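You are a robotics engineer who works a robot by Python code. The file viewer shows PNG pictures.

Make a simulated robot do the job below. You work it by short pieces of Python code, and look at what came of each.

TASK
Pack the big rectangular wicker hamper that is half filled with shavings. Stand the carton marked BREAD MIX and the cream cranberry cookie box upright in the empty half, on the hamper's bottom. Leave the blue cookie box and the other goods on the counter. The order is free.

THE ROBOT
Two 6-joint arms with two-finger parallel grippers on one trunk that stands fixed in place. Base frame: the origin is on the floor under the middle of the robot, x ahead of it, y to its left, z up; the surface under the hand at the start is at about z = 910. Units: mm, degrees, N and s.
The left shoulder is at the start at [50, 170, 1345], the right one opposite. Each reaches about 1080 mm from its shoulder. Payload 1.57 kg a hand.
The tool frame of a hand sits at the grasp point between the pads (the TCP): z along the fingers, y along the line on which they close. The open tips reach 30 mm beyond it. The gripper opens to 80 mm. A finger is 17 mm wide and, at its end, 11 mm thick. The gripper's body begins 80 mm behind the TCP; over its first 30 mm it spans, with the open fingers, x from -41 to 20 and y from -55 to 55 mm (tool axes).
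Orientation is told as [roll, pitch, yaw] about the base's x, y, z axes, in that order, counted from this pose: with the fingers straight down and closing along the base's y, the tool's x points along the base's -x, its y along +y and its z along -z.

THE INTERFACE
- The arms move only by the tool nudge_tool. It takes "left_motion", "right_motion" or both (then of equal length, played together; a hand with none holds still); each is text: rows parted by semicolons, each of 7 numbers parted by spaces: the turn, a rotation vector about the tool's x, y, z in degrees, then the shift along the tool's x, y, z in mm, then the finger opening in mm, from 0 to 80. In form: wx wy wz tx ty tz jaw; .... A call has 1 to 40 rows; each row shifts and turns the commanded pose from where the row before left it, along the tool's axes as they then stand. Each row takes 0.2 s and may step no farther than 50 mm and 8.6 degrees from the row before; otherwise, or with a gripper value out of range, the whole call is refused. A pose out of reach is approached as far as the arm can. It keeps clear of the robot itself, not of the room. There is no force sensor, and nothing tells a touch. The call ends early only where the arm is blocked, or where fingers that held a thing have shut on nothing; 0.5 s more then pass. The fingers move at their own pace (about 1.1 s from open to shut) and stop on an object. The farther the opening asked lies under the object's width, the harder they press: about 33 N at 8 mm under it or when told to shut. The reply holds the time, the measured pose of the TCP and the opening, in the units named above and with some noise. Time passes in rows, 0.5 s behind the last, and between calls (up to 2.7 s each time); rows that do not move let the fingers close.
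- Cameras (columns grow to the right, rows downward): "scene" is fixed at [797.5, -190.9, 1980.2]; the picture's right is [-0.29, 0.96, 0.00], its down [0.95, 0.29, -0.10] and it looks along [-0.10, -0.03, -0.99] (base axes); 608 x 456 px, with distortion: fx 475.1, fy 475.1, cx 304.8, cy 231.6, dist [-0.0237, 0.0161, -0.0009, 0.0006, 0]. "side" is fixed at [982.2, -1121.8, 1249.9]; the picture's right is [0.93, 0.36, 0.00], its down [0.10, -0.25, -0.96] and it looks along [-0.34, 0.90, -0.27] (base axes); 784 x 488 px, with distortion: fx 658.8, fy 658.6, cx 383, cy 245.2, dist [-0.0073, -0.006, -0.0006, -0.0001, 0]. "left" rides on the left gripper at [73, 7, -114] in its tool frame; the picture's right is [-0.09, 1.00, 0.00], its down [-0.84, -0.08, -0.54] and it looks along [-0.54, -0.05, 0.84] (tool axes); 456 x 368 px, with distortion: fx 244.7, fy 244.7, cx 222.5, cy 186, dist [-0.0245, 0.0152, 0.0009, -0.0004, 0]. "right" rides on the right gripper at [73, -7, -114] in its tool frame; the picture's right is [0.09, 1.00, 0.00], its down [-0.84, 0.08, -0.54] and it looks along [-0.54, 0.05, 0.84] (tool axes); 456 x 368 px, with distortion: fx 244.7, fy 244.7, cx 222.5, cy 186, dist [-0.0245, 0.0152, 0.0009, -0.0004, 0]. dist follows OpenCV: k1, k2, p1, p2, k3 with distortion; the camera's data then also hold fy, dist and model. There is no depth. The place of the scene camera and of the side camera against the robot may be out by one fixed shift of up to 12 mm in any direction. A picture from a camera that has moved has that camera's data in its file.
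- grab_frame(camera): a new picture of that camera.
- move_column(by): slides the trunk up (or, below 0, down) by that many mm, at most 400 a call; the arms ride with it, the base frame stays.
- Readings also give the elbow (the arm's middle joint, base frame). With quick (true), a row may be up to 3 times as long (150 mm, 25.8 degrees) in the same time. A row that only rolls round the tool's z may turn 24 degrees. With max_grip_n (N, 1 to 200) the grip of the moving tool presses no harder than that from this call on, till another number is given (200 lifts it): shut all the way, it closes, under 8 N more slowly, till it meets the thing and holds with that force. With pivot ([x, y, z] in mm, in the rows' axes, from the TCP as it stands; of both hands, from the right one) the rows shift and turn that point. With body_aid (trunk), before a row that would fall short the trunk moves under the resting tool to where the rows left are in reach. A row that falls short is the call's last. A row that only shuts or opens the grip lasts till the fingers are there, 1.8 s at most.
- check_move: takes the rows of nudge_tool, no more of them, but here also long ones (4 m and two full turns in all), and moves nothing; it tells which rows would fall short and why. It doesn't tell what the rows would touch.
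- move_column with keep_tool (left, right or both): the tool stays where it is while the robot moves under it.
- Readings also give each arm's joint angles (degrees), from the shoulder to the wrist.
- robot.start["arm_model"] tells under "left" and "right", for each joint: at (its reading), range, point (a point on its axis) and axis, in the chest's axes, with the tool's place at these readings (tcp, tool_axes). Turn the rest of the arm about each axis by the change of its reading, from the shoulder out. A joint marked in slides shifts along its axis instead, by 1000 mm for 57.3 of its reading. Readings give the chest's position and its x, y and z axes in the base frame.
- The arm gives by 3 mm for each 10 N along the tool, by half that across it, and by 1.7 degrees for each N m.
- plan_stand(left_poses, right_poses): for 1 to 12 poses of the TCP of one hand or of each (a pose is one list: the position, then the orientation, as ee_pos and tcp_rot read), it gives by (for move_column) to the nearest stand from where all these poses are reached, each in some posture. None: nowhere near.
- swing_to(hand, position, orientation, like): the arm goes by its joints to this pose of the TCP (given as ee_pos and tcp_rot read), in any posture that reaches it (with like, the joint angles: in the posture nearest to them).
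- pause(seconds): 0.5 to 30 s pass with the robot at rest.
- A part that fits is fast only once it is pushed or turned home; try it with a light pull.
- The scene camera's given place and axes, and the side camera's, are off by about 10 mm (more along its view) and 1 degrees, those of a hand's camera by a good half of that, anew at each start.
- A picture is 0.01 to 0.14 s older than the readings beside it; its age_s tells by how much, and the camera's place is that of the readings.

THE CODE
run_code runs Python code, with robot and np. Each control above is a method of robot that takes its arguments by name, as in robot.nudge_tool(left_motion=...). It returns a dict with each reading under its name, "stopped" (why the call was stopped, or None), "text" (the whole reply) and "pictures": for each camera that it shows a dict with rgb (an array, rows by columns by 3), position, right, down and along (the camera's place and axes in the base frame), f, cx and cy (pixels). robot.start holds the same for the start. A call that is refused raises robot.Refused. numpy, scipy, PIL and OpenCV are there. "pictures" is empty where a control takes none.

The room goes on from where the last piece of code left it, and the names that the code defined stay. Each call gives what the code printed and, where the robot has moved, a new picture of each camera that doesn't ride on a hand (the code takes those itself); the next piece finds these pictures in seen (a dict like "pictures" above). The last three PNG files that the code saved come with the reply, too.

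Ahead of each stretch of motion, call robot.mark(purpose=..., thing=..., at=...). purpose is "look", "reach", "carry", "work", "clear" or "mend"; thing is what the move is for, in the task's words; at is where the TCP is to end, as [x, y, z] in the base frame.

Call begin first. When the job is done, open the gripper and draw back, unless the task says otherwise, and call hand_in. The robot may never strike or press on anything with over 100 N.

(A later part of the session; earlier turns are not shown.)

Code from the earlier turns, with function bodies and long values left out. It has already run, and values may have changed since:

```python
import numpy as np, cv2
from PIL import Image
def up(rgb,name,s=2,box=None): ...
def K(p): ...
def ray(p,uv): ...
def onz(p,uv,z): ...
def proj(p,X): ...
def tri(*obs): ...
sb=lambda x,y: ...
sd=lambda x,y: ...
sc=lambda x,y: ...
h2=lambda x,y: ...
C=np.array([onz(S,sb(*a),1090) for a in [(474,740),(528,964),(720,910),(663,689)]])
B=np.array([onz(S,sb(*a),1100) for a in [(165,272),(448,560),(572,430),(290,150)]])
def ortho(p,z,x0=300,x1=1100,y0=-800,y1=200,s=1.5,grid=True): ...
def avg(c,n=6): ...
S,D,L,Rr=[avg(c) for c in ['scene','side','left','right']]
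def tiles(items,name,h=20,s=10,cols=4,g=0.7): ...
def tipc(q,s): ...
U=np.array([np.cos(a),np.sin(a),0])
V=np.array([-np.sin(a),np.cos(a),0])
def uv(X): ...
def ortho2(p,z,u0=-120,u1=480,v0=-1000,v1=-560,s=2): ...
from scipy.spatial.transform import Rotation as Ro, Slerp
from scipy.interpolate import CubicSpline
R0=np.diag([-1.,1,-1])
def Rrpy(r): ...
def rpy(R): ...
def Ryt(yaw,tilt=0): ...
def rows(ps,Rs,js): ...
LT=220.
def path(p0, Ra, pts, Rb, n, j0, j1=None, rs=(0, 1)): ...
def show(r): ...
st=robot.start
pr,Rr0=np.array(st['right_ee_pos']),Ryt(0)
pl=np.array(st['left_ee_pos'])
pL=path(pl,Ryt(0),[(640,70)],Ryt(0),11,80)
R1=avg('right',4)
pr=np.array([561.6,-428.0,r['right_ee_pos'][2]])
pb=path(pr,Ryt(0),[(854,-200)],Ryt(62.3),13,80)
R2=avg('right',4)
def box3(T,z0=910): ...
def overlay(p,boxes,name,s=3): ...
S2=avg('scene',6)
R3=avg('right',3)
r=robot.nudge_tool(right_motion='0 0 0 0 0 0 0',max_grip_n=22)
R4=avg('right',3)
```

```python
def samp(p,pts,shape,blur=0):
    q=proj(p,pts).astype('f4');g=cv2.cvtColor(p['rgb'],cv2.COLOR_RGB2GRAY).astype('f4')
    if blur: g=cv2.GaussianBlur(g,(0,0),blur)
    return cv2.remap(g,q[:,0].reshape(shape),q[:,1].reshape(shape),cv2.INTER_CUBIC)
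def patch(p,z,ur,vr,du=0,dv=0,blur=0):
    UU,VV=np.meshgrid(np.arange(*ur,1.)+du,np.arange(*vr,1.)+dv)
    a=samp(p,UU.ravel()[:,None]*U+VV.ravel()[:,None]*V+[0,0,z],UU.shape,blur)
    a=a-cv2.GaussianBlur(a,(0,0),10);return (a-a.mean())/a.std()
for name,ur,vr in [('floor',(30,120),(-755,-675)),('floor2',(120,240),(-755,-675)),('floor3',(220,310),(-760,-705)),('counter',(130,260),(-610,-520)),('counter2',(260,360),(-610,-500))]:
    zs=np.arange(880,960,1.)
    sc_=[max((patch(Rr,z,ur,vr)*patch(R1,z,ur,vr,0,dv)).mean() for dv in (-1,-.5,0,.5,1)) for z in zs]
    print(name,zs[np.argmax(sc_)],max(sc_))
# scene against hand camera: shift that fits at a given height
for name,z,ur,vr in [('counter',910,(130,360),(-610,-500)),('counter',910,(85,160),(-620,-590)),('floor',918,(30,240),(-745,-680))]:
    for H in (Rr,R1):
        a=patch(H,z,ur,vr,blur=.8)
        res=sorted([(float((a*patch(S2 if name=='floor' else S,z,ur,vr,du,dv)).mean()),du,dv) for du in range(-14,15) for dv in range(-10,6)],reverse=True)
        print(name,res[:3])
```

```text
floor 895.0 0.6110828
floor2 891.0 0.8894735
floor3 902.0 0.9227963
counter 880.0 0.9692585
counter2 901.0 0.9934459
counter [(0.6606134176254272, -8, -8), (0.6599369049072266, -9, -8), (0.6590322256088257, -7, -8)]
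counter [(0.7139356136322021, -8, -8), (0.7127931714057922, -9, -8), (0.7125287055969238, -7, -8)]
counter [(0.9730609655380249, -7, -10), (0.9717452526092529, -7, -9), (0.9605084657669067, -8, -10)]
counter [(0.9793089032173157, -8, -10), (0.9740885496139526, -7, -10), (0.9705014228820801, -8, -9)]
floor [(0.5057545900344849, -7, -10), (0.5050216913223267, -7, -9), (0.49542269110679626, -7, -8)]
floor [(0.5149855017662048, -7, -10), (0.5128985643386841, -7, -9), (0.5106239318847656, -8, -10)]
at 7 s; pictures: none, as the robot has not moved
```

```python
from scipy.optimize import minimize
def fit(H,Sx,z,ur,vr,x0=(-7.5,-9)):
    a=patch(H,z,ur,vr,blur=.8)
    o=minimize(lambda x:-(a*patch(Sx,z,ur,vr,x[0],x[1])).mean(),x0,method='Nelder-Mead',options=dict(xatol=.02,initial_simplex=[x0,(x0[0]+1,x0[1]),(x0[0],x0[1]+1)]))
    return o.x.round(2),round(-o.fun,3)
for H in (Rr,R1):
    for ur,vr in [((85,130),(-620,-570)),((230,300),(-612,-570)),((130,360),(-610,-500))]:
        print('counter',ur,vr,fit(H,S,910,ur,vr))
    for z in (912,916,920,924):
        print('floor',z,[fit(H,S2,z,ur,(-745,-685)) for ur in [(20,80),(80,140),(140,200),(200,250)]])
```

```text
counter (85, 130) (-620, -570) (array([ -6.6, -10.7]), np.float64(0.436))
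counter (230, 300) (-612, -570) (array([-7.8, -7.8]), np.float64(0.98))
counter (130, 360) (-610, -500) (array([-8.2, -8. ]), np.float64(0.661))
floor 912 [(array([ -8.2, -10.1]), np.float64(0.612)), (array([ -9.2, -10.4]), np.float64(0.563)), (array([-10.6,  -6.9]), np.float64(0.429)), (array([-11.5,  -8.3]), np.float64(0.619))]
floor 916 [(array([ -6.9, -10.5]), np.float64(0.63)), (array([ -7.4, -10.7]), np.float64(0.574)), (array([-8.3, -7.7]), np.float64(0.426)), (array([-8.6, -8.9]), np.float64(0.621))]
floor 920 [(array([ -5.6, -11.2]), np.float64(0.642)), (array([ -5.6, -11.2]), np.float64(0.574)), (array([-5.9, -9.5]), np.float64(0.455)), (array([-5.8, -9.4]), np.float64(0.562))]
floor 924 [(array([ -4.3, -11.8]), np.float64(0.644)), (array([ -3.8, -11.8]), np.float64(0.569)), (array([ -3.6, -10.2]), np.float64(0.47)), (array([ -2.9, -10. ]), np.float64(0.555))]
counter (85, 130) (-620, -570) (array([ -7.8, -10.2]), np.float64(0.502))
counter (230, 300) (-612, -570) (array([-8.5, -8.2]), np.float64(0.974))
counter (130, 360) (-610, -500) (array([-8.4, -8.2]), np.float64(0.716))
floor 912 [(array([ -9.2, -10.6]), np.float64(0.69)), (array([-10.1, -10.3]), np.float64(0.586)), (array([-11. ,  -6.8]), np.float64(0.46)), (array([-2.6, -8.3]), np.float64(0.46))]
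floor 916 [(array([ -7.8, -10.9]), np.float64(0.699)), (array([ -8.3, -11. ]), np.float64(0.6)), (array([-8.8, -6.9]), np.float64(0.453)), (array([-9.3, -9.1]), np.float64(0.633))]
floor 920 [(array([ -6.5, -11.5]), np.float64(0.7)), (array([ -6.5, -11.3]), np.float64(0.608)), (array([-6.6, -7. ]), np.float64(0.446)), (array([-6.8, -9.4]), np.float64(0.595))]
floor 924 [(array([ -5.2, -12.1]), np.float64(0.691)), (array([ -4.8, -11.8]), np.float64(0.605)), (array([-4.5, -7.1]), np.float64(0.436)), (array([-4.1, -9.9]), np.float64(0.553))]
at 7 s; pictures: none, as the robot has not moved
```

```python
tb=85*U-707*V
print(tb)
robot.mark(purpose='carry',thing='carton marked BREAD MIX',at=[float(tb[0]),float(tb[1]),1084])
r=robot.move_column(by=148); show(r)
R5=avg('right',3)
assert r['right_finger_gap']>45
p0=np.array([854,-200,1225.])
pc=path(p0,Ryt(62.3),[370*U-700*V,tb],Ryt(43),16,0,rs=(0,.4))
print(np.array([uv(x) for x in pc[0]]))
overlay(R5,[box3(B+[0,0,148],1058),box3(C)],'a.png',2)
print(robot.check_move(right_motion=rows(*pc))['text'])
```

```text
[ 536.2 -468.5    0. ]
t 9.5 stopped None
  right_ee_pos [855.7, -201.1, 1223.6]
  right_tcp_rot [0.2, -0.1, 62.6]
  right_finger_gap 48.4
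  right_joint angles [2.2, 0.0, 11.6, 11.6, 0.0, -90.1, -64.8]
  left_ee_pos [633.5, -9.2, 1224.9]
  chest position [2.0, -1.1, 1444.4]
  trunk travel left (down, up) [-951.0, 19.0]
[[ 500.8 -720.1 1225. ]
 [ 496.9 -719.3 1225. ]
 [ 485.1 -717.2 1225. ]
 [ 466.1 -713.8 1225. ]
 [ 440.5 -709.5 1225. ]
 [ 409.2 -704.7 1225. ]
 [ 373.5 -700.3 1225. ]
 [ 334.6 -697.4 1225. ]
 [ 294.  -696.  1225. ]
 [ 253.4 -696.3 1225. ]
 [ 214.2 -697.7 1225. ]
 [ 178.1 -699.7 1225. ]
 [ 146.3 -702.  1225. ]
 [ 120.3 -704.1 1225. ]
 [ 100.9 -705.7 1225. ]
 [  89.  -706.7 1225. ]
 [  85.  -707.  1225. ]]
every row is in reach
at 10 s; pictures: scene, side, a.png
```

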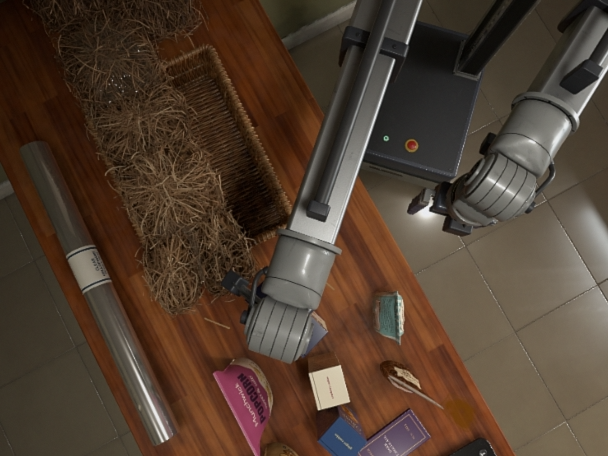

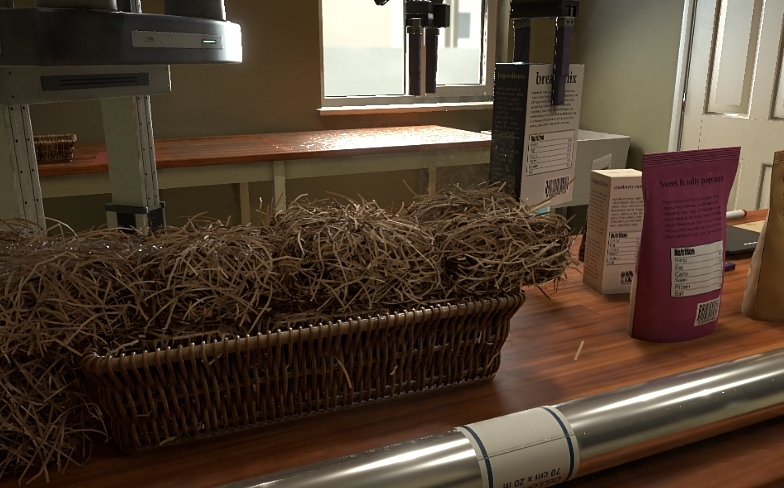

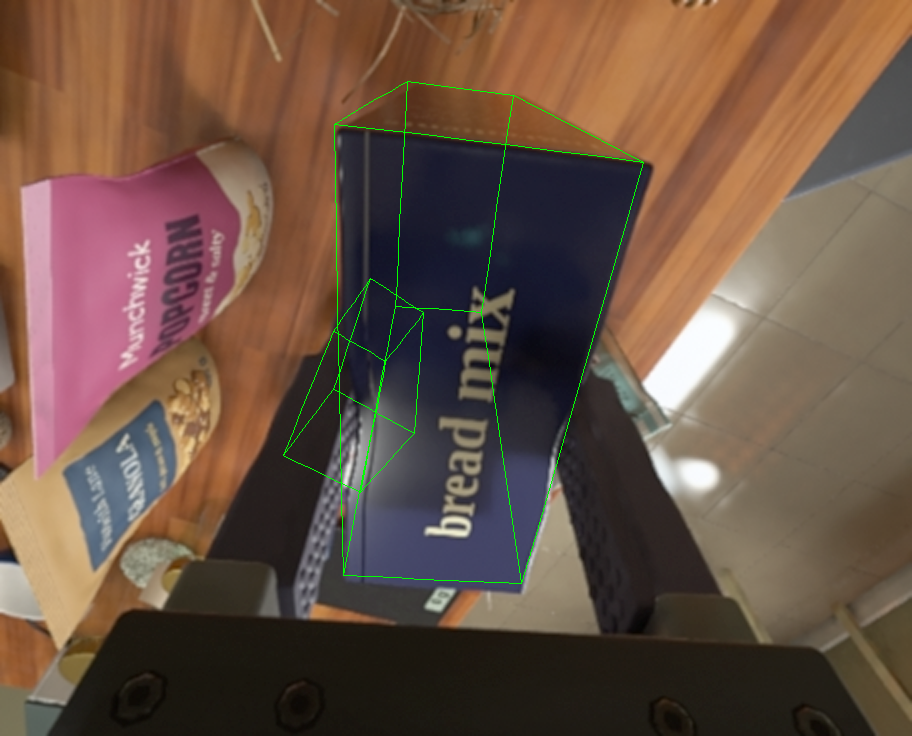

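```python
pc=path(p0,Ryt(62.3),[440*U-700*V,300*U-693*V,tb],Ryt(43),16,0,rs=(0,.25))
r=robot.nudge_tool(right_motion=rows(*pc)); show(r)
R6=avg('right',4)
def boxat(c,yaw,l,w,z1,z0):
    a=np.radians(yaw);e=np.array([np.cos(a),np.sin(a),0]);f=np.array([-np.sin(a),np.cos(a),0])
    T=np.array([np.array([c[0],c[1],z1])+e*l/2*i+f*w/2*j for i,j in [(-1,-1),(1,-1),(1,1),(-1,1)]])
    return box3(T,z0)
overlay(R6,[boxat(tb,43,122,53,1020,917)],'a.png',2.5)
Image.fromarray(np.vstack([ortho2(R6,917,u0=-200,u1=400,v0=-850),ortho2(R6,1018,u0=-200,u1=400,v0=-850)])).save('b.png')
```

```text
t 13.4 stopped None
  right_ee_pos [536.2, -471.5, 1225.3]
  right_tcp_rot [0.0, -0.1, 43.3]
  right_finger_gap 47.9
  right_joint angles [31.7, 0.0, 4.9, 4.9, 0.1, -90.0, -75.0]
  left_ee_pos [633.1, -8.2, 1225.3]
  chest position [0.7, -1.0, 1445.7]
  trunk travel left (down, up) [-951.0, 19.0]
at 13 s; pictures: scene, side, a.png, b.png
```

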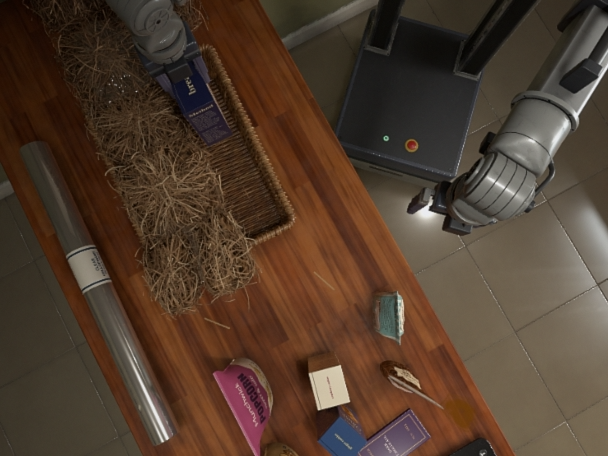

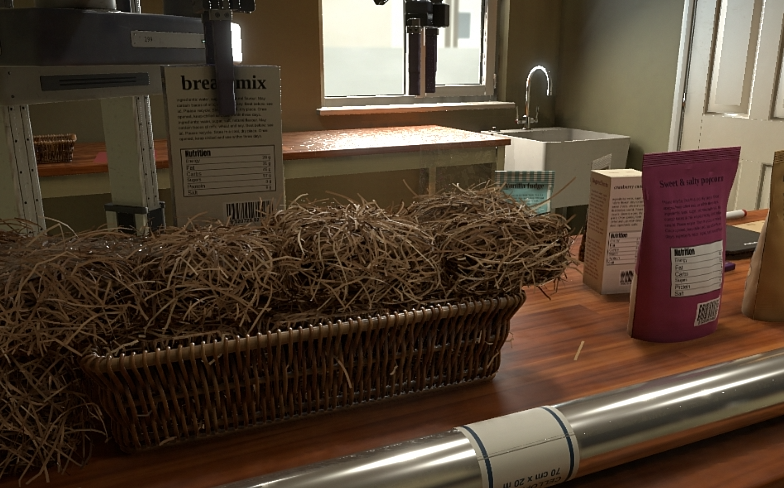

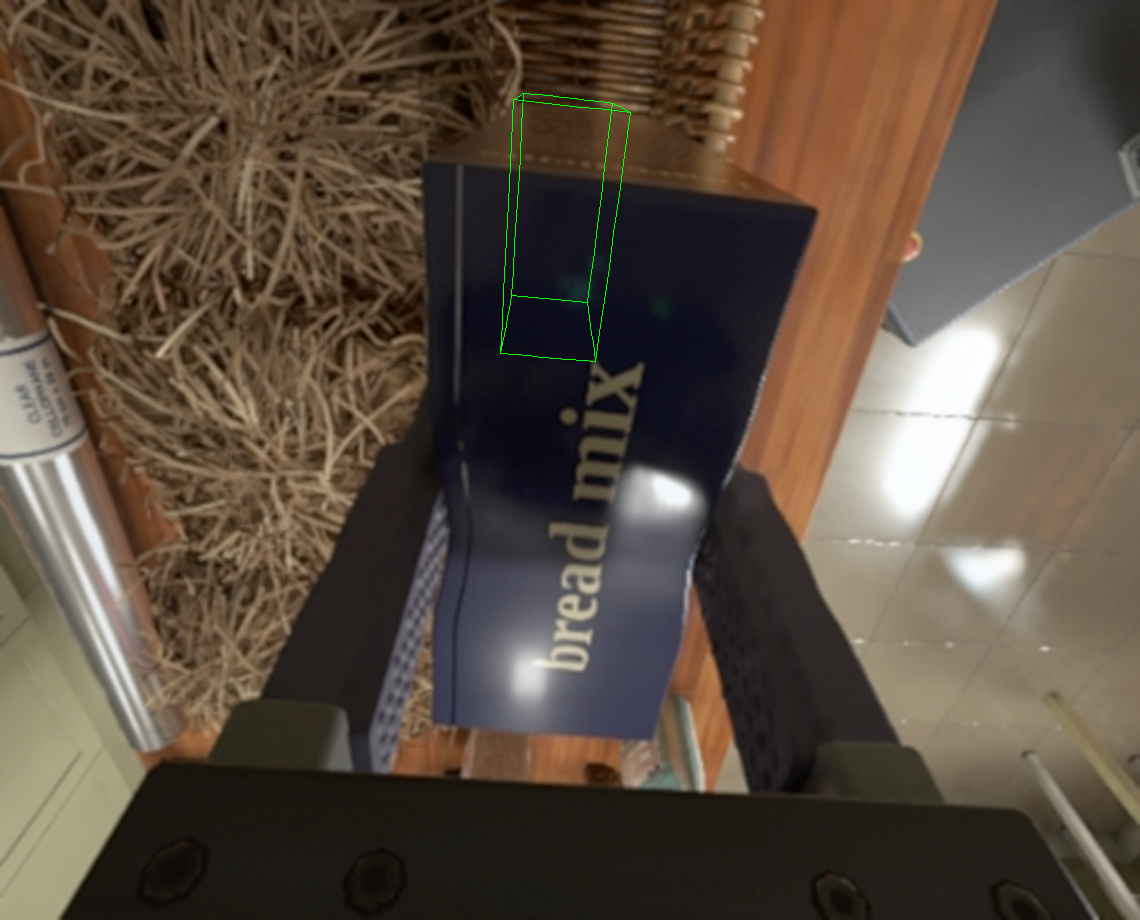

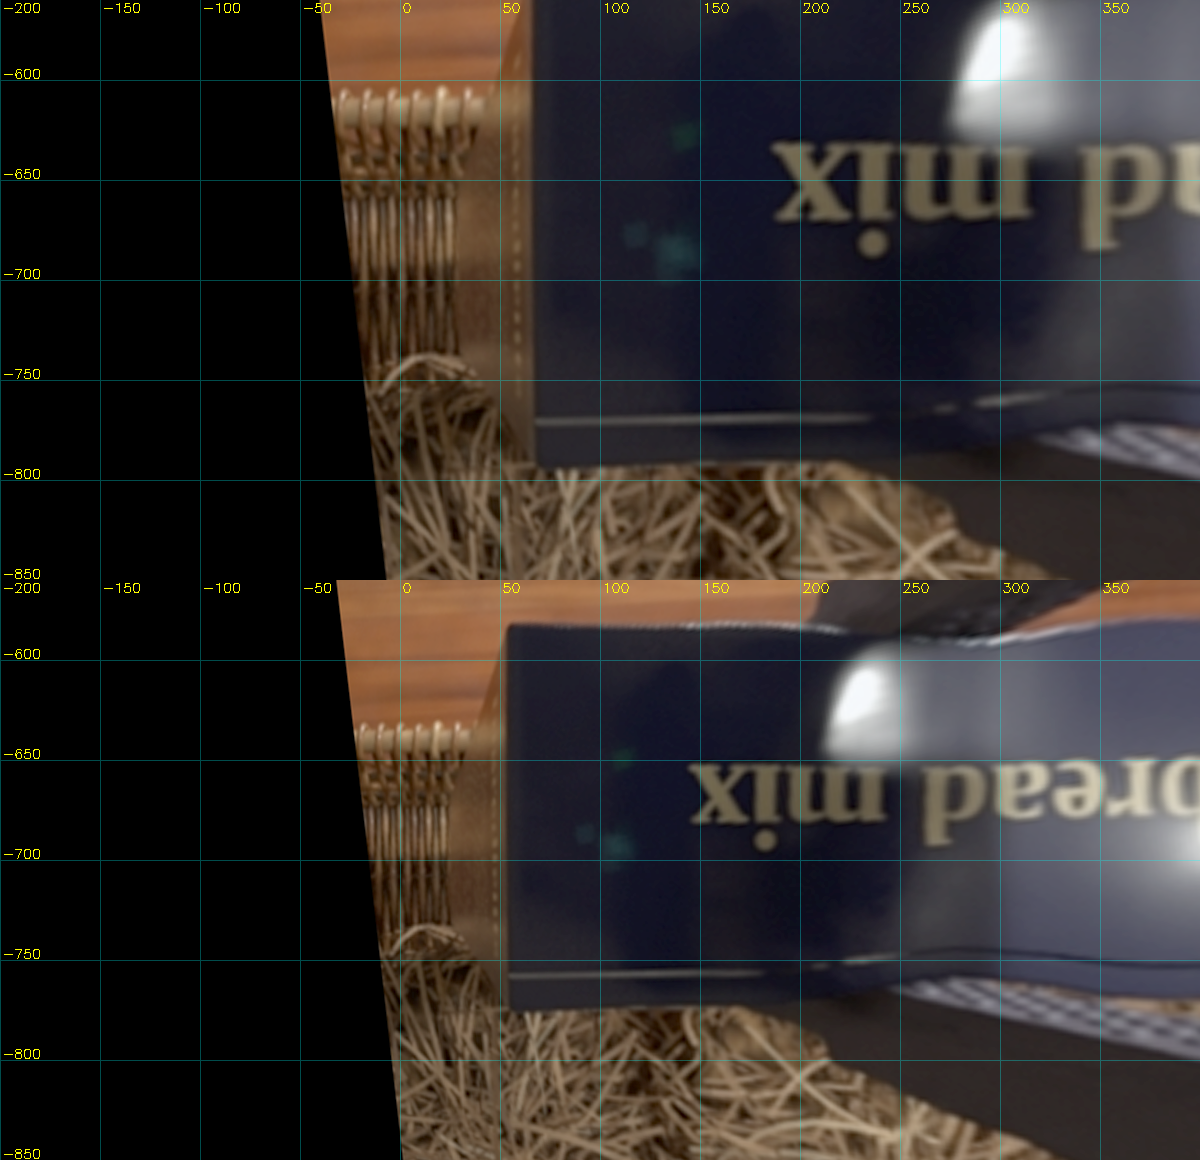

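```python
r=robot.move_column(by=-141.5); show(r)
R7=avg('right',4)
overlay(R7,[boxat(tb,43,122,53,1107,917)],'a.png',2.5)
def zs_(n=8):
    rr=[robot.grab_frame(camera='right') for _ in range(n)]
    print(rr[0].keys())
    return np.mean([x['pictures']['right']['position'] for x in rr],0)
print(zs_(),R6['position'],R4['position'],R3['position'])
```

```text
t 15.5 stopped None
  right_ee_pos [535.2, -469.2, 1083.7]
  right_tcp_rot [-0.1, -0.1, 43.3]
  right_finger_gap 47.8
  right_joint angles [31.7, 0.0, 4.9, 4.9, 0.1, -90.0, -74.9]
  left_ee_pos [631.5, -7.7, 1084.8]
  chest position [0.8, 0.6, 1304.6]
  trunk travel left (down, up) [-810.0, 160.0]
dict_keys(['stopped', 'text', 'taken', 'pictures'])
[ 487.8 -523.3 1198.2] [ 488.8 -524.6 1337.3] [ 827.6 -267.1 1189.9] [ 828.1 -267.  1191. ]
at 16 s; pictures: scene, side, a.png
```

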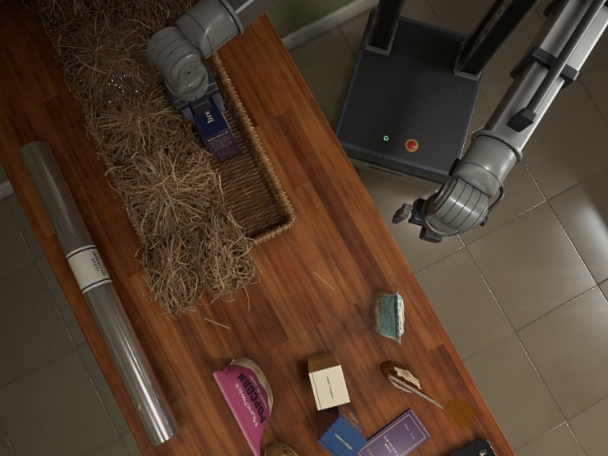

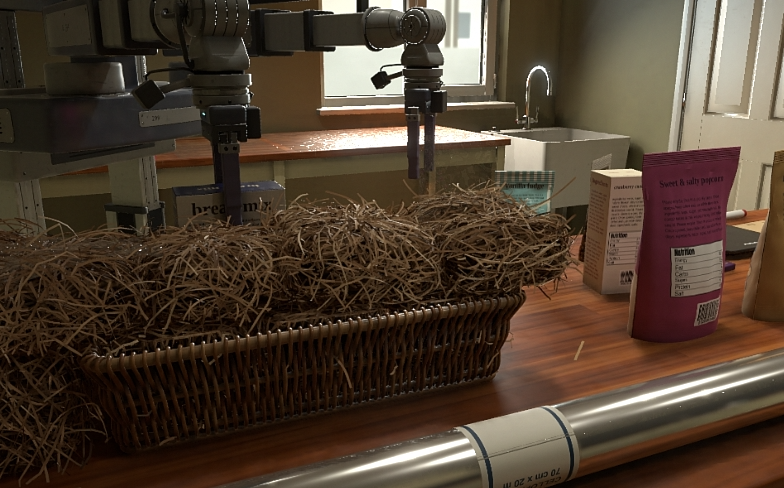

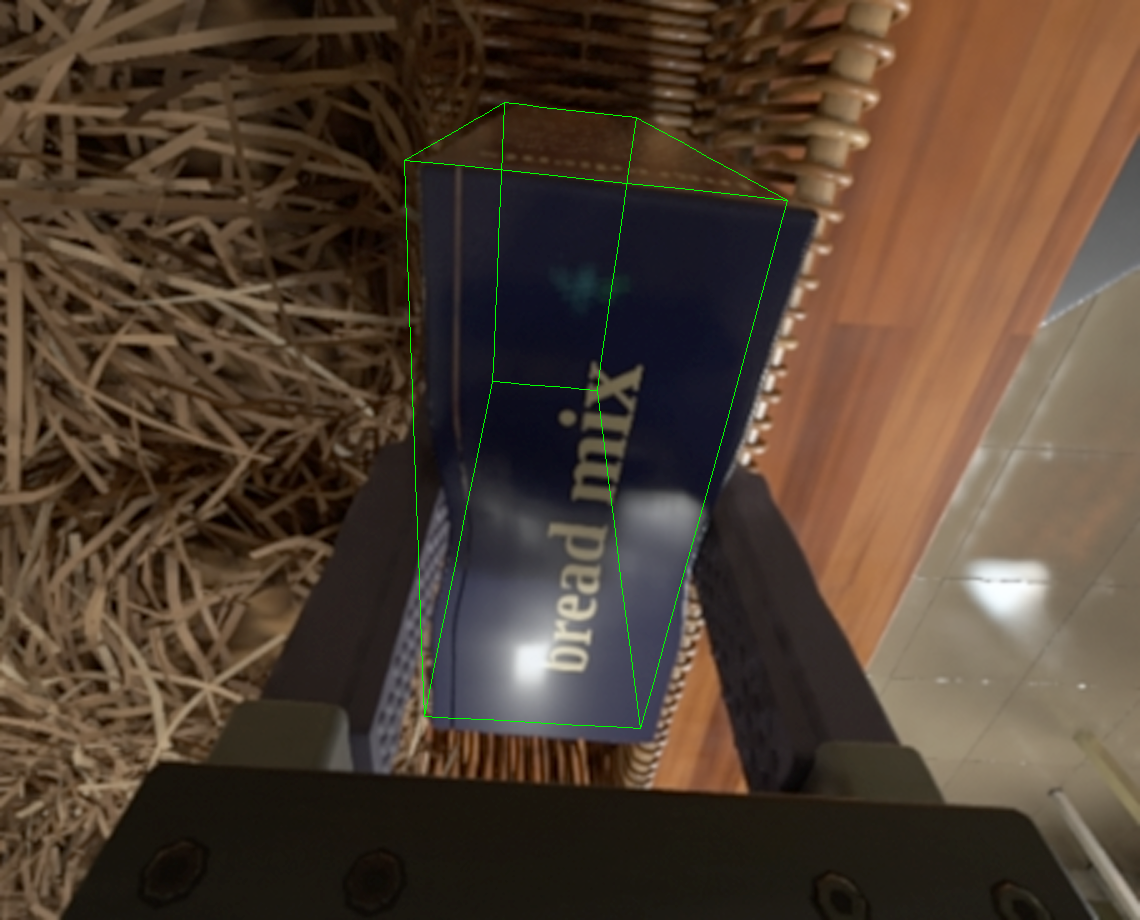

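```python
def shift(pa,pb,box):
    x0,y0,x1,y1=box
    g=[cv2.GaussianBlur(p['rgb'][y0:y1,x0:x1,0].astype('f4'),(0,0),.7) for p in (pa,pb)]
    g=[a-cv2.GaussianBlur(a,(0,0),3) for a in g]
    W=np.eye(2,3,dtype='f4')
    c,W=cv2.findTransformECC(g[0],g[1],W,cv2.MOTION_TRANSLATION,(3,100,1e-6),None,1)
    return [round(float(x),2) for x in (*W[:,2],c)]
for bx in [(220,140,262,190),(205,225,250,275),(160,55,200,80),(180,280,250,300)]:
    print(bx,shift(R4,R5,bx),shift(R5,R6,bx),shift(R6,R7,bx),shift(R4,R7,bx))
S3=avg('scene');D3=avg('side')
up((255*(S3['rgb']/255.)**.6).astype('u1'),'a.png',8,(160,60,290,190))
up((255*(D3['rgb']/255.)**.6).astype('u1'),'b.png',6,(140,110,320,260))
```

```text
(220, 140, 262, 190) [0.22, -0.52, 0.99] [0.06, 0.4, 0.92] [-0.43, 0.64, 0.95] [-0.08, 0.62, 0.98]
(205, 225, 250, 275) [0.03, 0.29, 0.98] [-0.15, 0.03, 0.91] [-0.27, 0.14, 0.95] [-0.42, 0.57, 0.84]
(160, 55, 200, 80) [0.13, -0.69, 0.8] [0.57, 1.1, 0.4] [-0.22, 1.08, 0.4] [0.52, 1.39, 0.54]
Traceback (most recent call last):
  File "code15", line 10, in <module>
    print(bx,shift(R4,R5,bx),shift(R5,R6,bx),shift(R6,R7,bx),shift(R4,R7,bx))
                                             ~~~~~^^^^^^^^^^
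  File "code15", line 7, in shift
    c,W=cv2.findTransformECC(g[0],g[1],W,cv2.MOTION_TRANSLATION,(3,100,1e-6),None,1)
        ~~~~~~~~~~~~~~~~~~~~^^^^^^^^^^^^^^^^^^^^^^^^^^^^^^^^^^^^^^^^^^^^^^^^^^^^^^^^
cv2.error: OpenCV(4.12.0) /io/opencv/modules/video/src/ecc.cpp:589: error: (-7:Iterations do not converge) The algorithm stopped before its convergence. The correlation is going to be minimized. Images may be uncorrelated or non-overlapped in function 'findTransformECC'
at 16 s; pictures: none, as the robot has not moved
```

```python
robot.mark(purpose='clear',thing='carton marked BREAD MIX',at=[float(tb[0]),float(tb[1]),1158])
r=robot.nudge_tool(right_motion='0 0 0 0 0 0 68'); show(r)
R8=avg('right',3)
r=robot.move_column(by=74); show(r)
R9=avg('right',3)
overlay(R8,[boxat(tb,43,122,53,1107,917)],'a.png',2)
overlay(R9,[boxat(tb,43,122,53,1107,917)],'b.png',2)
S3=avg('scene');D3=avg('side')
overlay(S3,[boxat(tb,43,122,53,1107,917),box3(C)],'c.png',2.5)
```

```text
t 17.0 stopped None
  right_ee_pos [535.0, -467.5, 1082.6]
  right_tcp_rot [0.0, -0.1, 43.3]
  right_finger_gap 67.5
  right_joint angles [31.6, 0.0, 4.9, 4.9, 0.1, -90.0, -74.9]
  left_ee_pos [633.0, -8.7, 1082.5]
  chest position [0.1, -2.3, 1303.5]
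  trunk travel left (down, up) [-810.0, 160.0]
t 18.4 stopped None
  right_ee_pos [536.5, -469.2, 1156.6]
  right_tcp_rot [0.0, -0.1, 43.3]
  right_finger_gap 67.5
  right_joint angles [31.6, 0.0, 4.9, 4.9, 0.1, -90.0, -74.9]
  left_ee_pos [632.4, -8.7, 1157.2]
  chest position [0.2, -0.7, 1377.6]
  trunk travel left (down, up) [-884.0, 86.0]
at 18 s; pictures: scene, side, a.png, b.png, c.png
```

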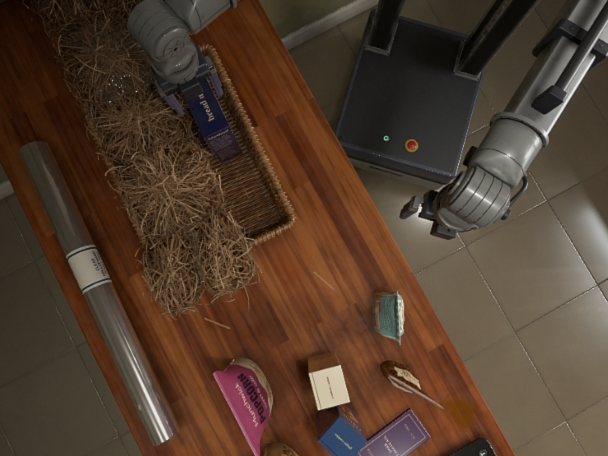

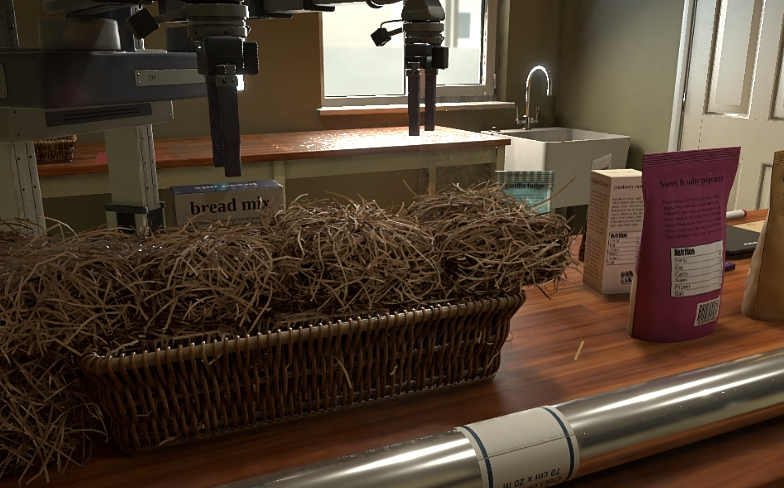

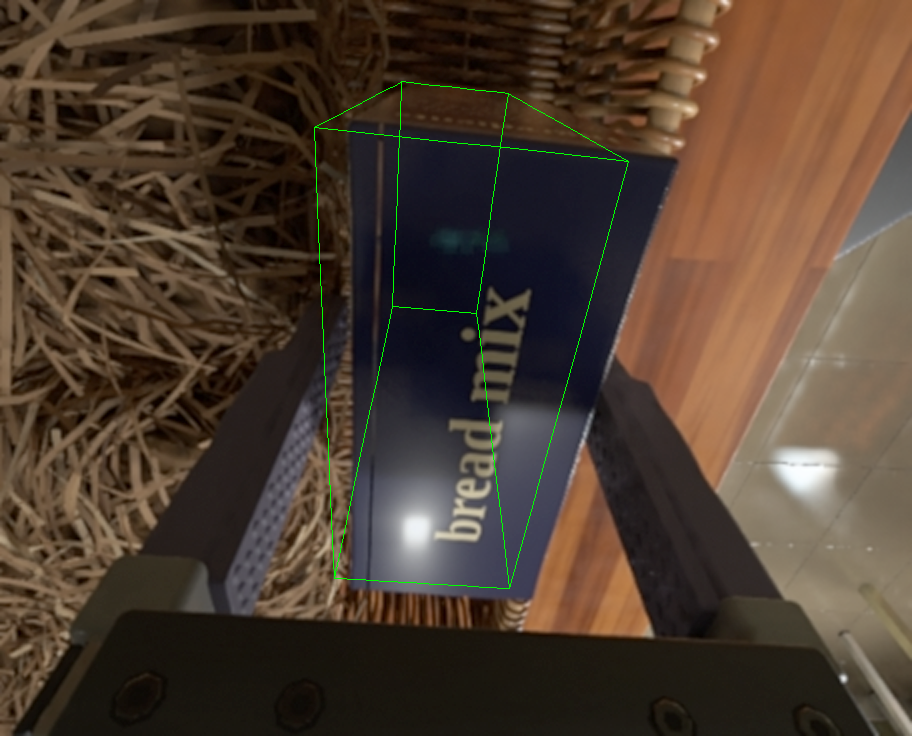

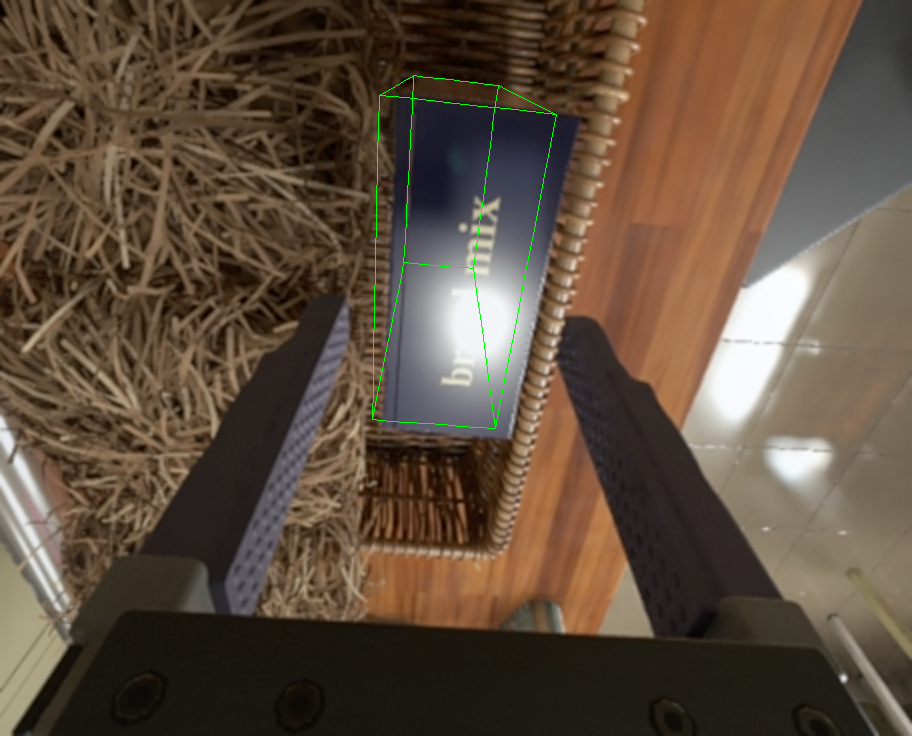

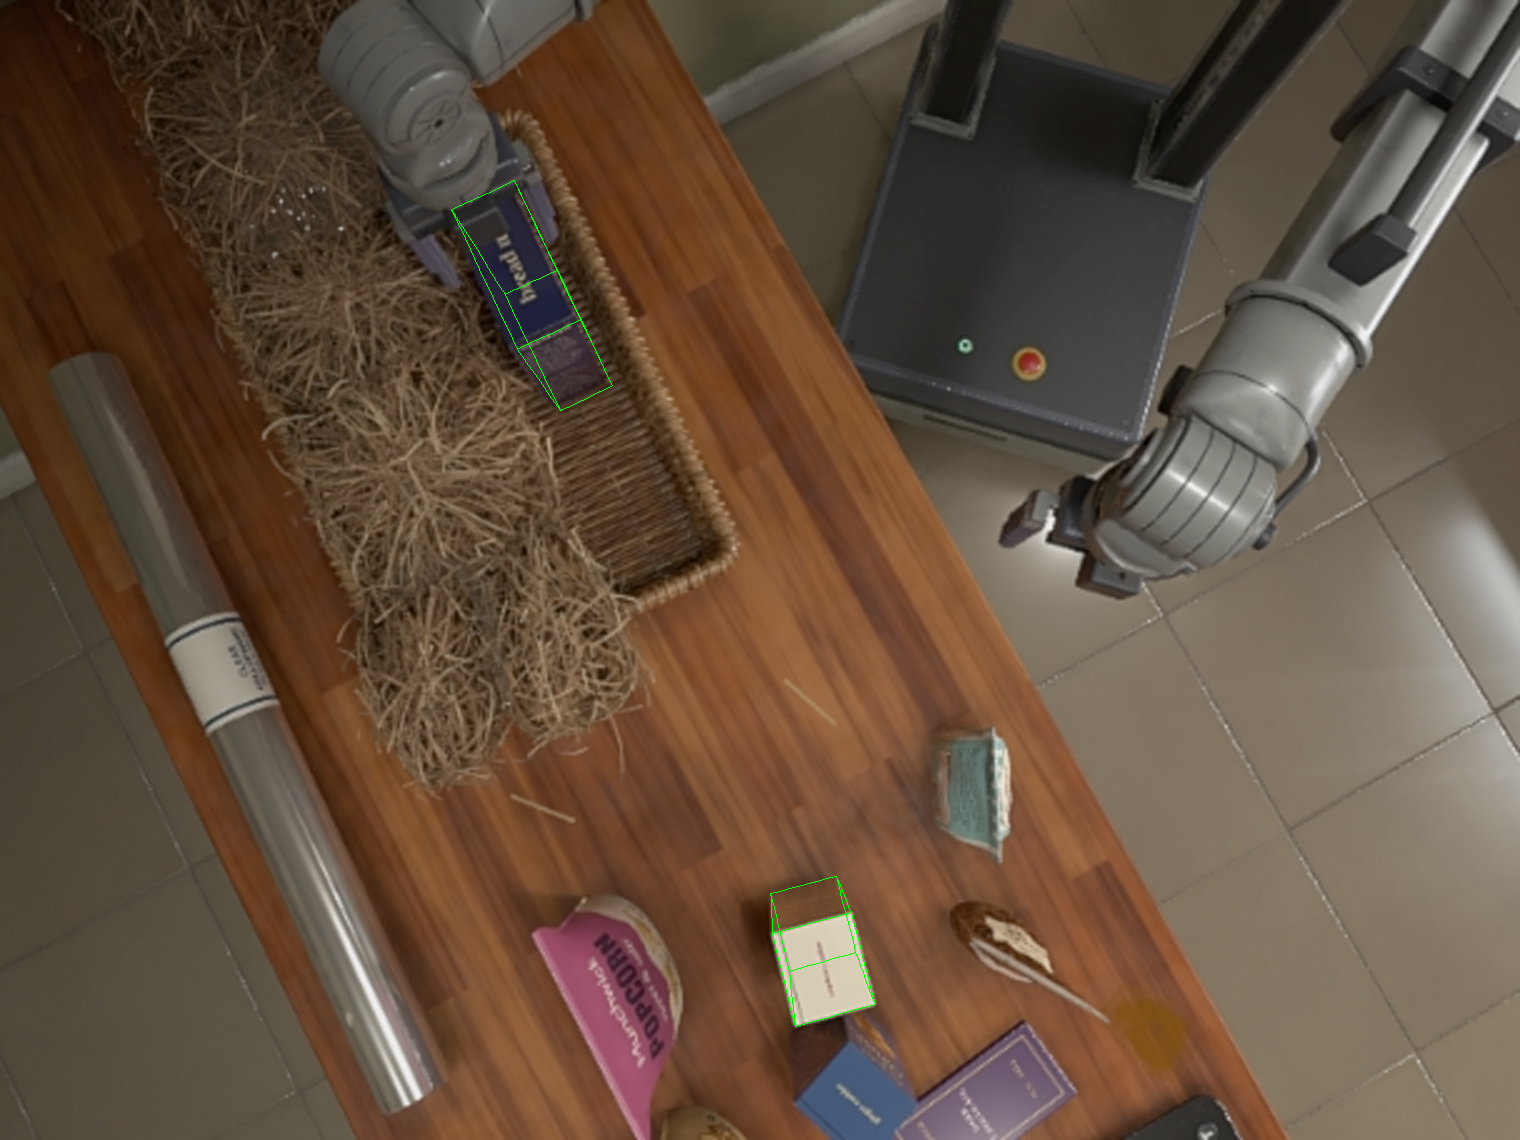

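```python
robot.mark(purpose='reach',thing='cream cranberry cookie box',at=[969,-90.5,1068])
p0=np.array([tb[0],tb[1],1157.5])
pc=list(path(p0,Ryt(43),[(969,-90)],Ryt(31.7,15),19,68))
pc[2]=np.array([68,68,68]+[80]*17,float)
chk=robot.check_move(right_motion=rows(*pc))['text'];print(chk, pc[0][-1])
assert 'every row' in chk
r=robot.nudge_tool(right_motion=rows(*pc)); show(r)
pcur=pc[0][-1].copy()
R10=avg('right',4)
overlay(R10,[box3(C)],'a.png',3)
up((255*(D3['rgb']/255.)**.6).astype('u1'),'b.png',8,(150,150,310,250))
```

```text
every row is in reach [ 969.  -90. 1165.]
t 23.4 stopped None
  right_ee_pos [967.6, -90.9, 1164.5]
  right_tcp_rot [-0.3, -15.1, 31.7]
  right_finger_gap 79.5
  right_joint angles [-3.3, 0.0, 13.4, 13.4, 7.1, -76.6, -29.2]
  left_ee_pos [633.5, -7.4, 1157.7]
  chest position [2.4, -0.4, 1377.9]
  trunk travel left (down, up) [-884.0, 86.0]
at 23 s; pictures: scene, side, a.png, b.png
```

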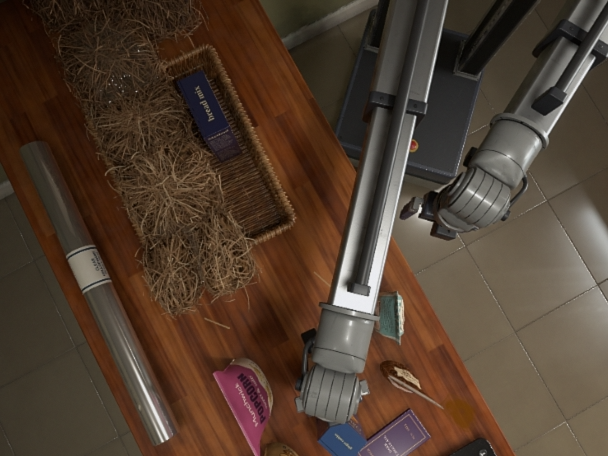

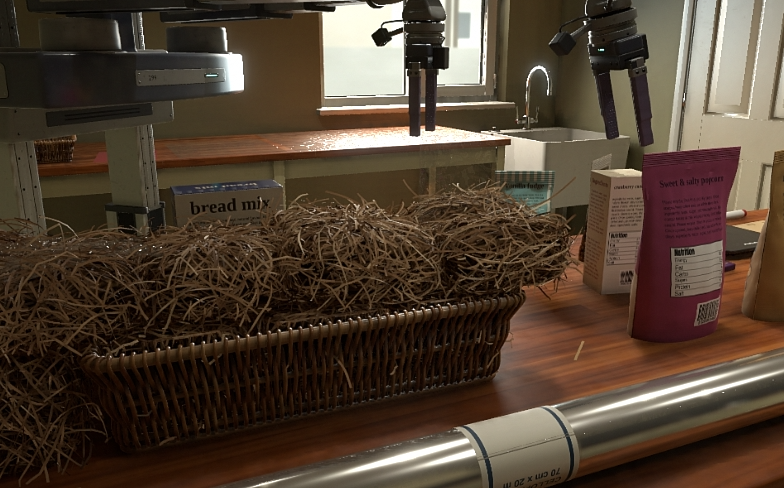

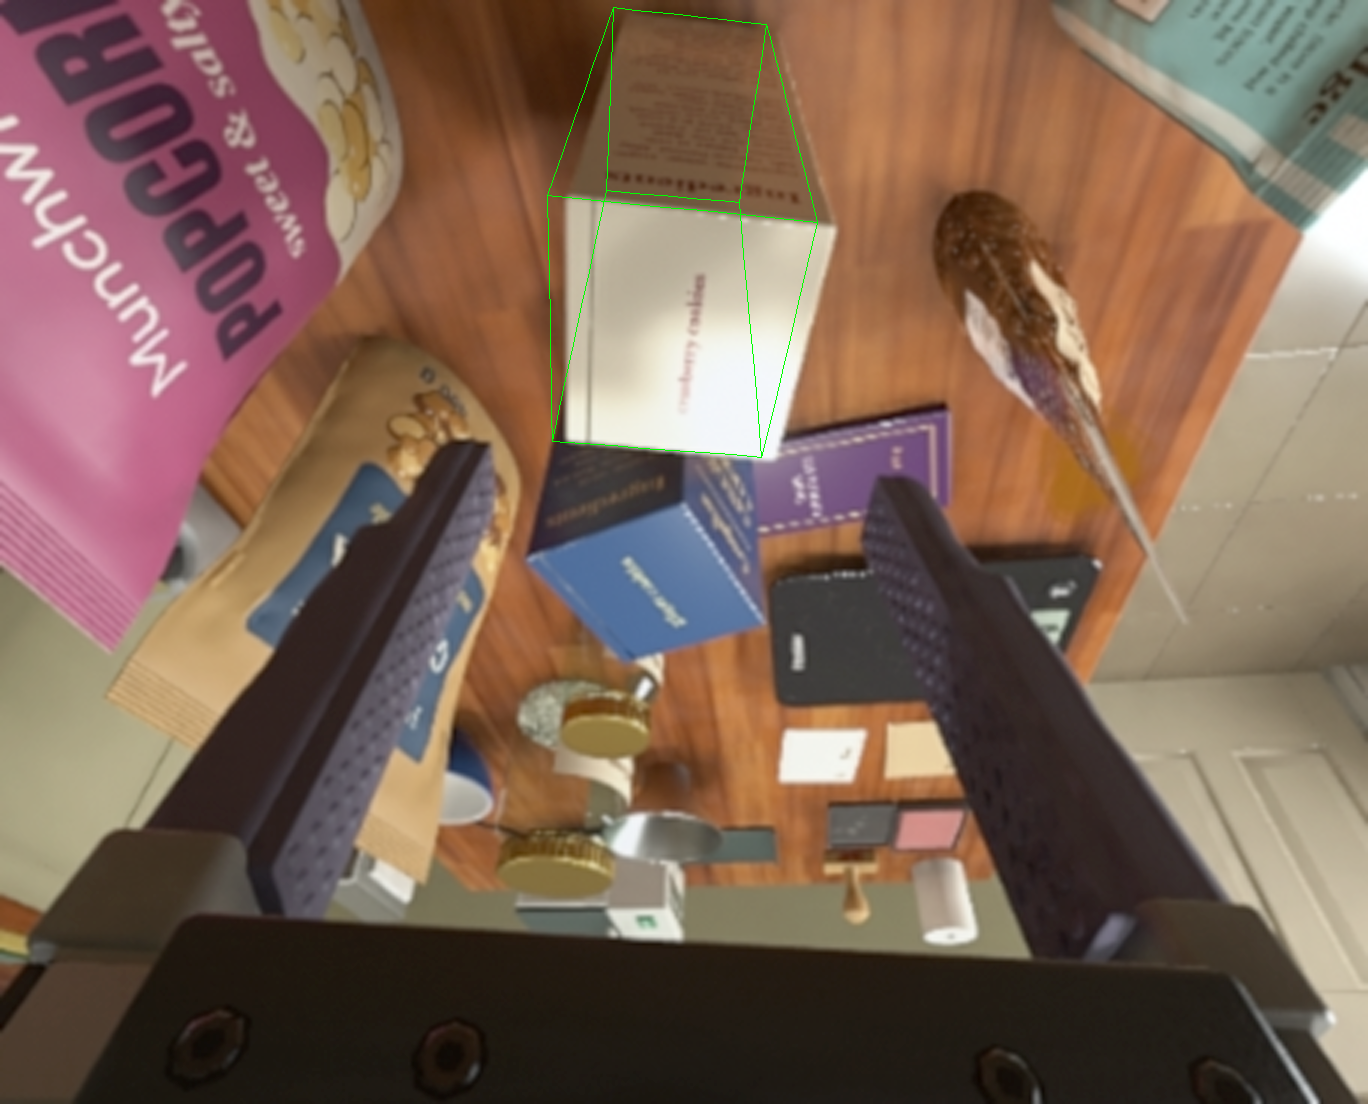

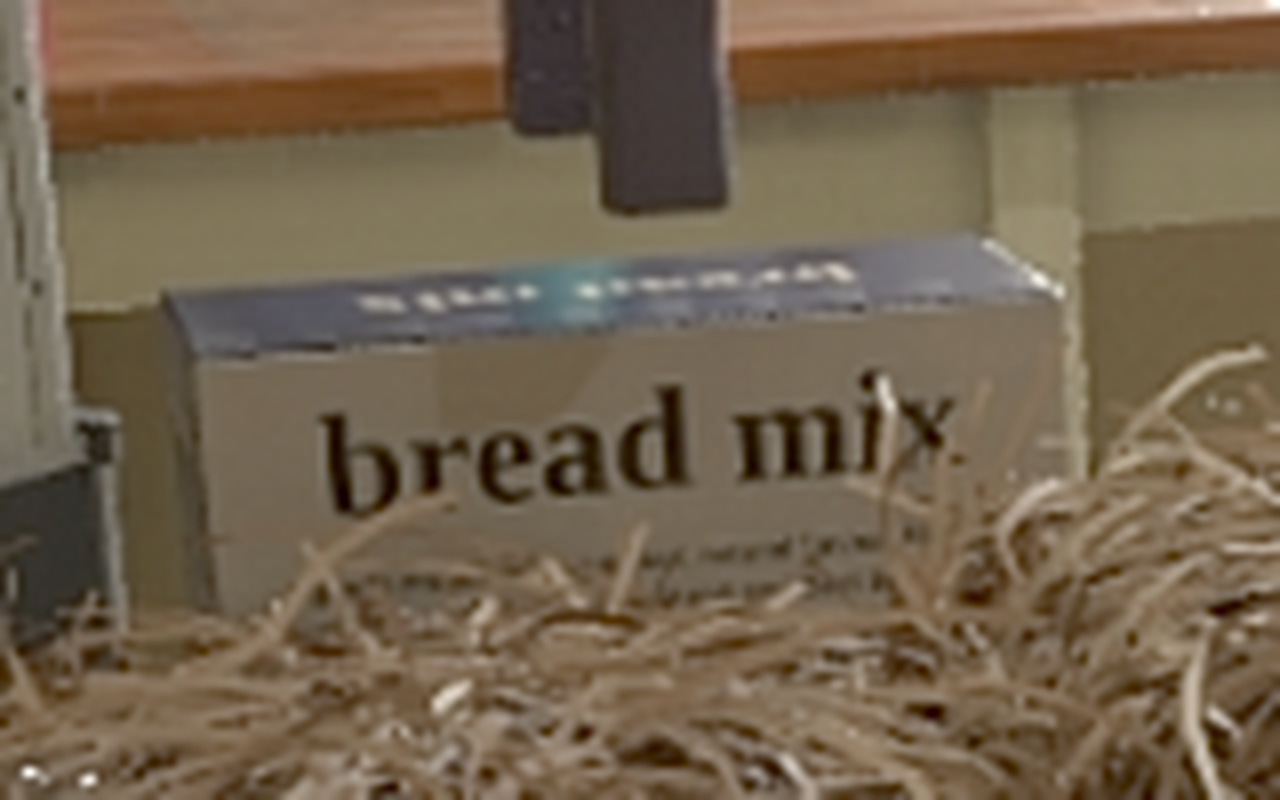

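```python
r=robot.move_column(by=-97); show(r)
R11=avg('right',3)
r=robot.nudge_tool(right_motion='0 0 0 0 0 0 0',max_grip_n=13); show(r)
R12=avg('right',3)
overlay(R11,[box3(C)],'a.png',2)
overlay(R12,[box3(C)],'b.png',2)
assert 52<r['right_finger_gap']<63
tc=228*U-706*V
robot.mark(purpose='carry',thing='cream cranberry cookie box',at=[float(tc[0]),float(tc[1]),1076])
r=robot.move_column(by=150); show(r)
R13=avg('right',3)
overlay(R13,[box3(C+[0,0,150],1060)],'c.png',2)
```

```text
t 24.8 stopped None
  right_ee_pos [967.6, -96.3, 1069.2]
  right_tcp_rot [-2.2, -15.4, 32.0]
  right_finger_gap 80.0
  right_joint angles [-3.4, 0.0, 13.3, 13.3, 5.6, -75.5, -29.1]
  left_ee_pos [632.0, -7.7, 1060.6]
  chest position [-0.1, -1.0, 1280.5]
  trunk travel left (down, up) [-787.0, 183.0]
t 27.9 stopped None
  right_ee_pos [968.3, -94.1, 1069.1]
  right_tcp_rot [-1.5, -15.7, 31.8]
  right_finger_gap 45.3
  right_joint angles [-3.3, 0.0, 13.4, 13.4, 6.2, -75.6, -29.1]
  left_ee_pos [632.9, -6.9, 1060.7]
  chest position [-0.7, -0.3, 1281.0]
  trunk travel left (down, up) [-787.0, 183.0]
Traceback (most recent call last):
  File "code18", line 8, in <module>
    assert 52<r['right_finger_gap']<63
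           ^^^^^^^^^^^^^^^^^^^^^^^^^^^
AssertionError
at 28 s; pictures: scene, side, a.png, b.png
```

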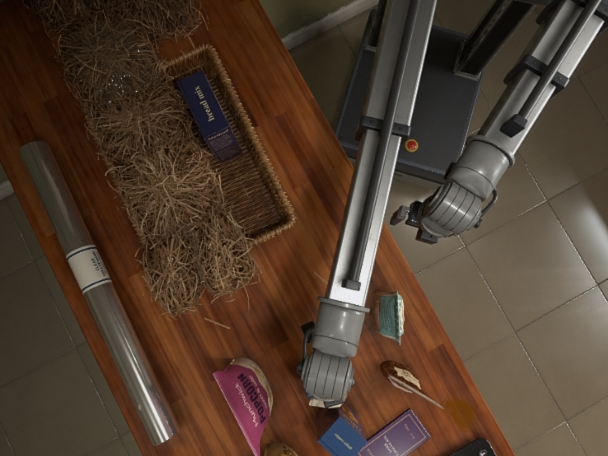

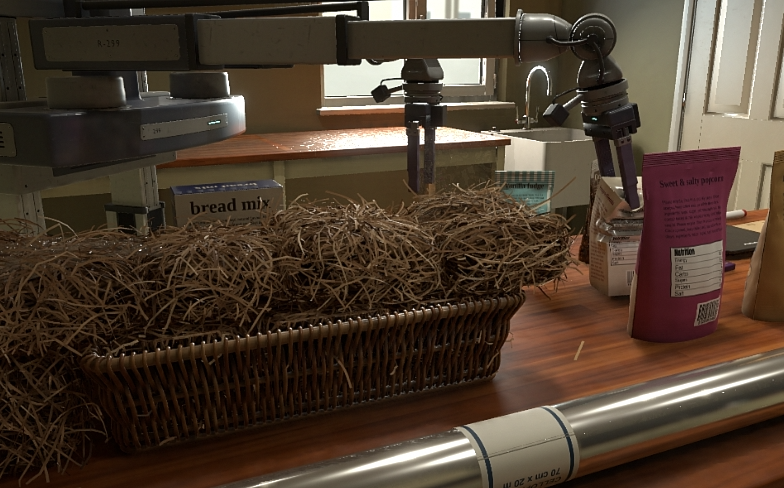

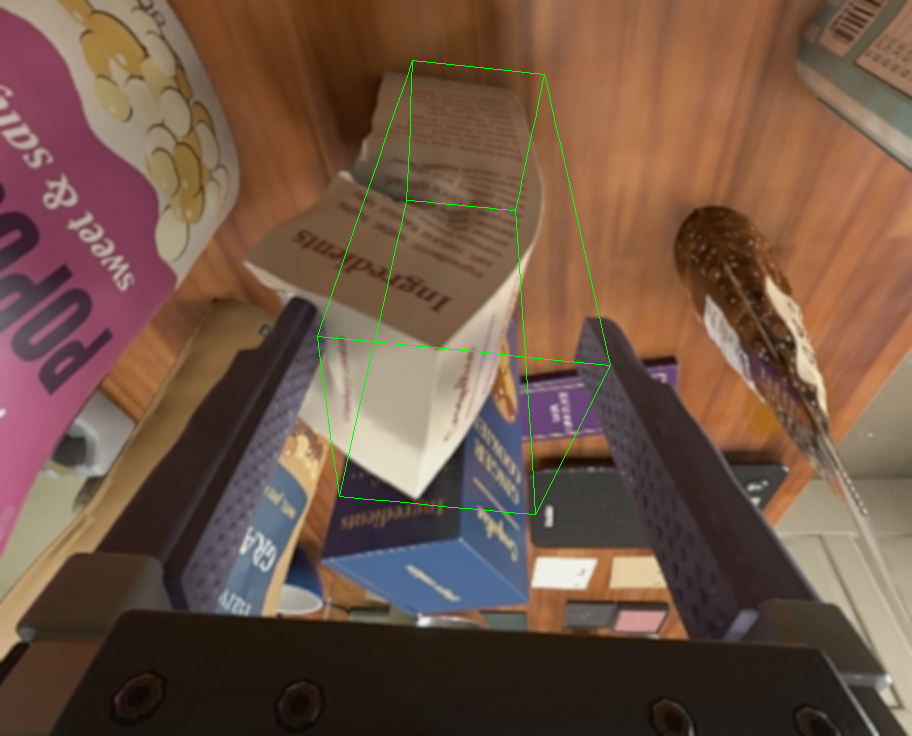

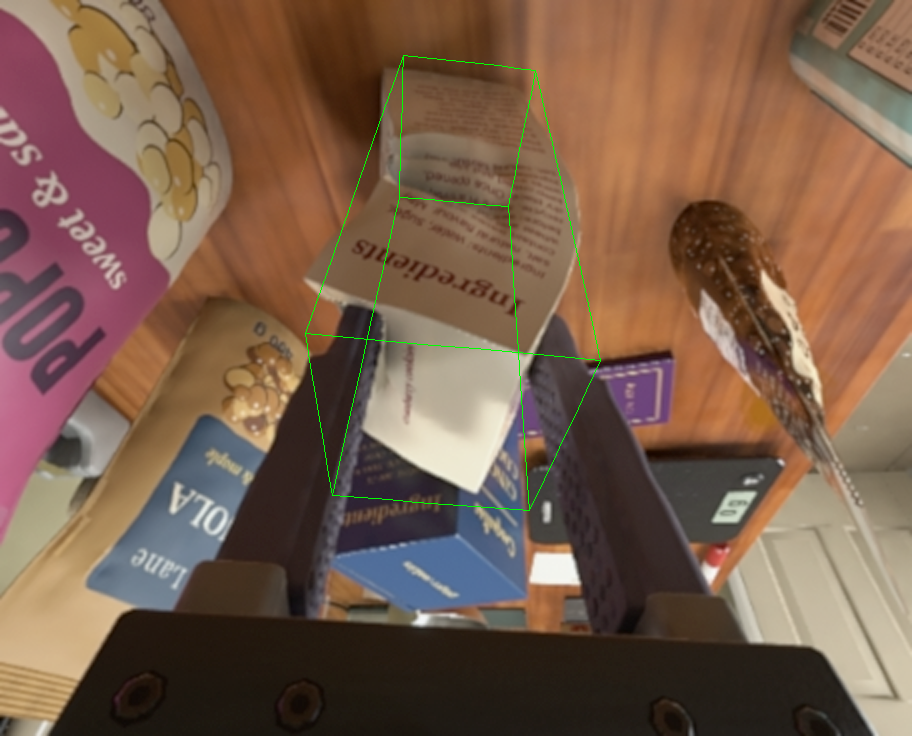

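```python
S4=avg('scene');D4=avg('side');R14=avg('right');L4=avg('left')
up((255*(D4['rgb']/255.)**.6).astype('u1'),'a.png',5,(520,60,720,320))
overlay(R14,[box3(C)],'b.png',3)
up((255*(L4['rgb']/255.)**.8).astype('u1'),'c.png',6,(120,200,300,368))
for p,pts in [(R10,[(623/3-.5,10/3-.5),(775/3-.5,27/3-.5)]),(R11,[h2(385,73),h2(515,86)]),(R12,[h2(386,69),h2(516,83)])]:
    print([onz(p,q,910) for q in pts])
```

```text
[array([ 955.1, -131.3,  910. ]), array([923.9, -80.9, 910. ])]
[array([ 969. , -142.1,  910. ]), array([936.7, -91.3, 910. ])]
[array([ 966.1, -138.2,  910. ]), array([934.5, -87.4, 910. ])]
at 30 s; pictures: a.png, b.png, c.png
```

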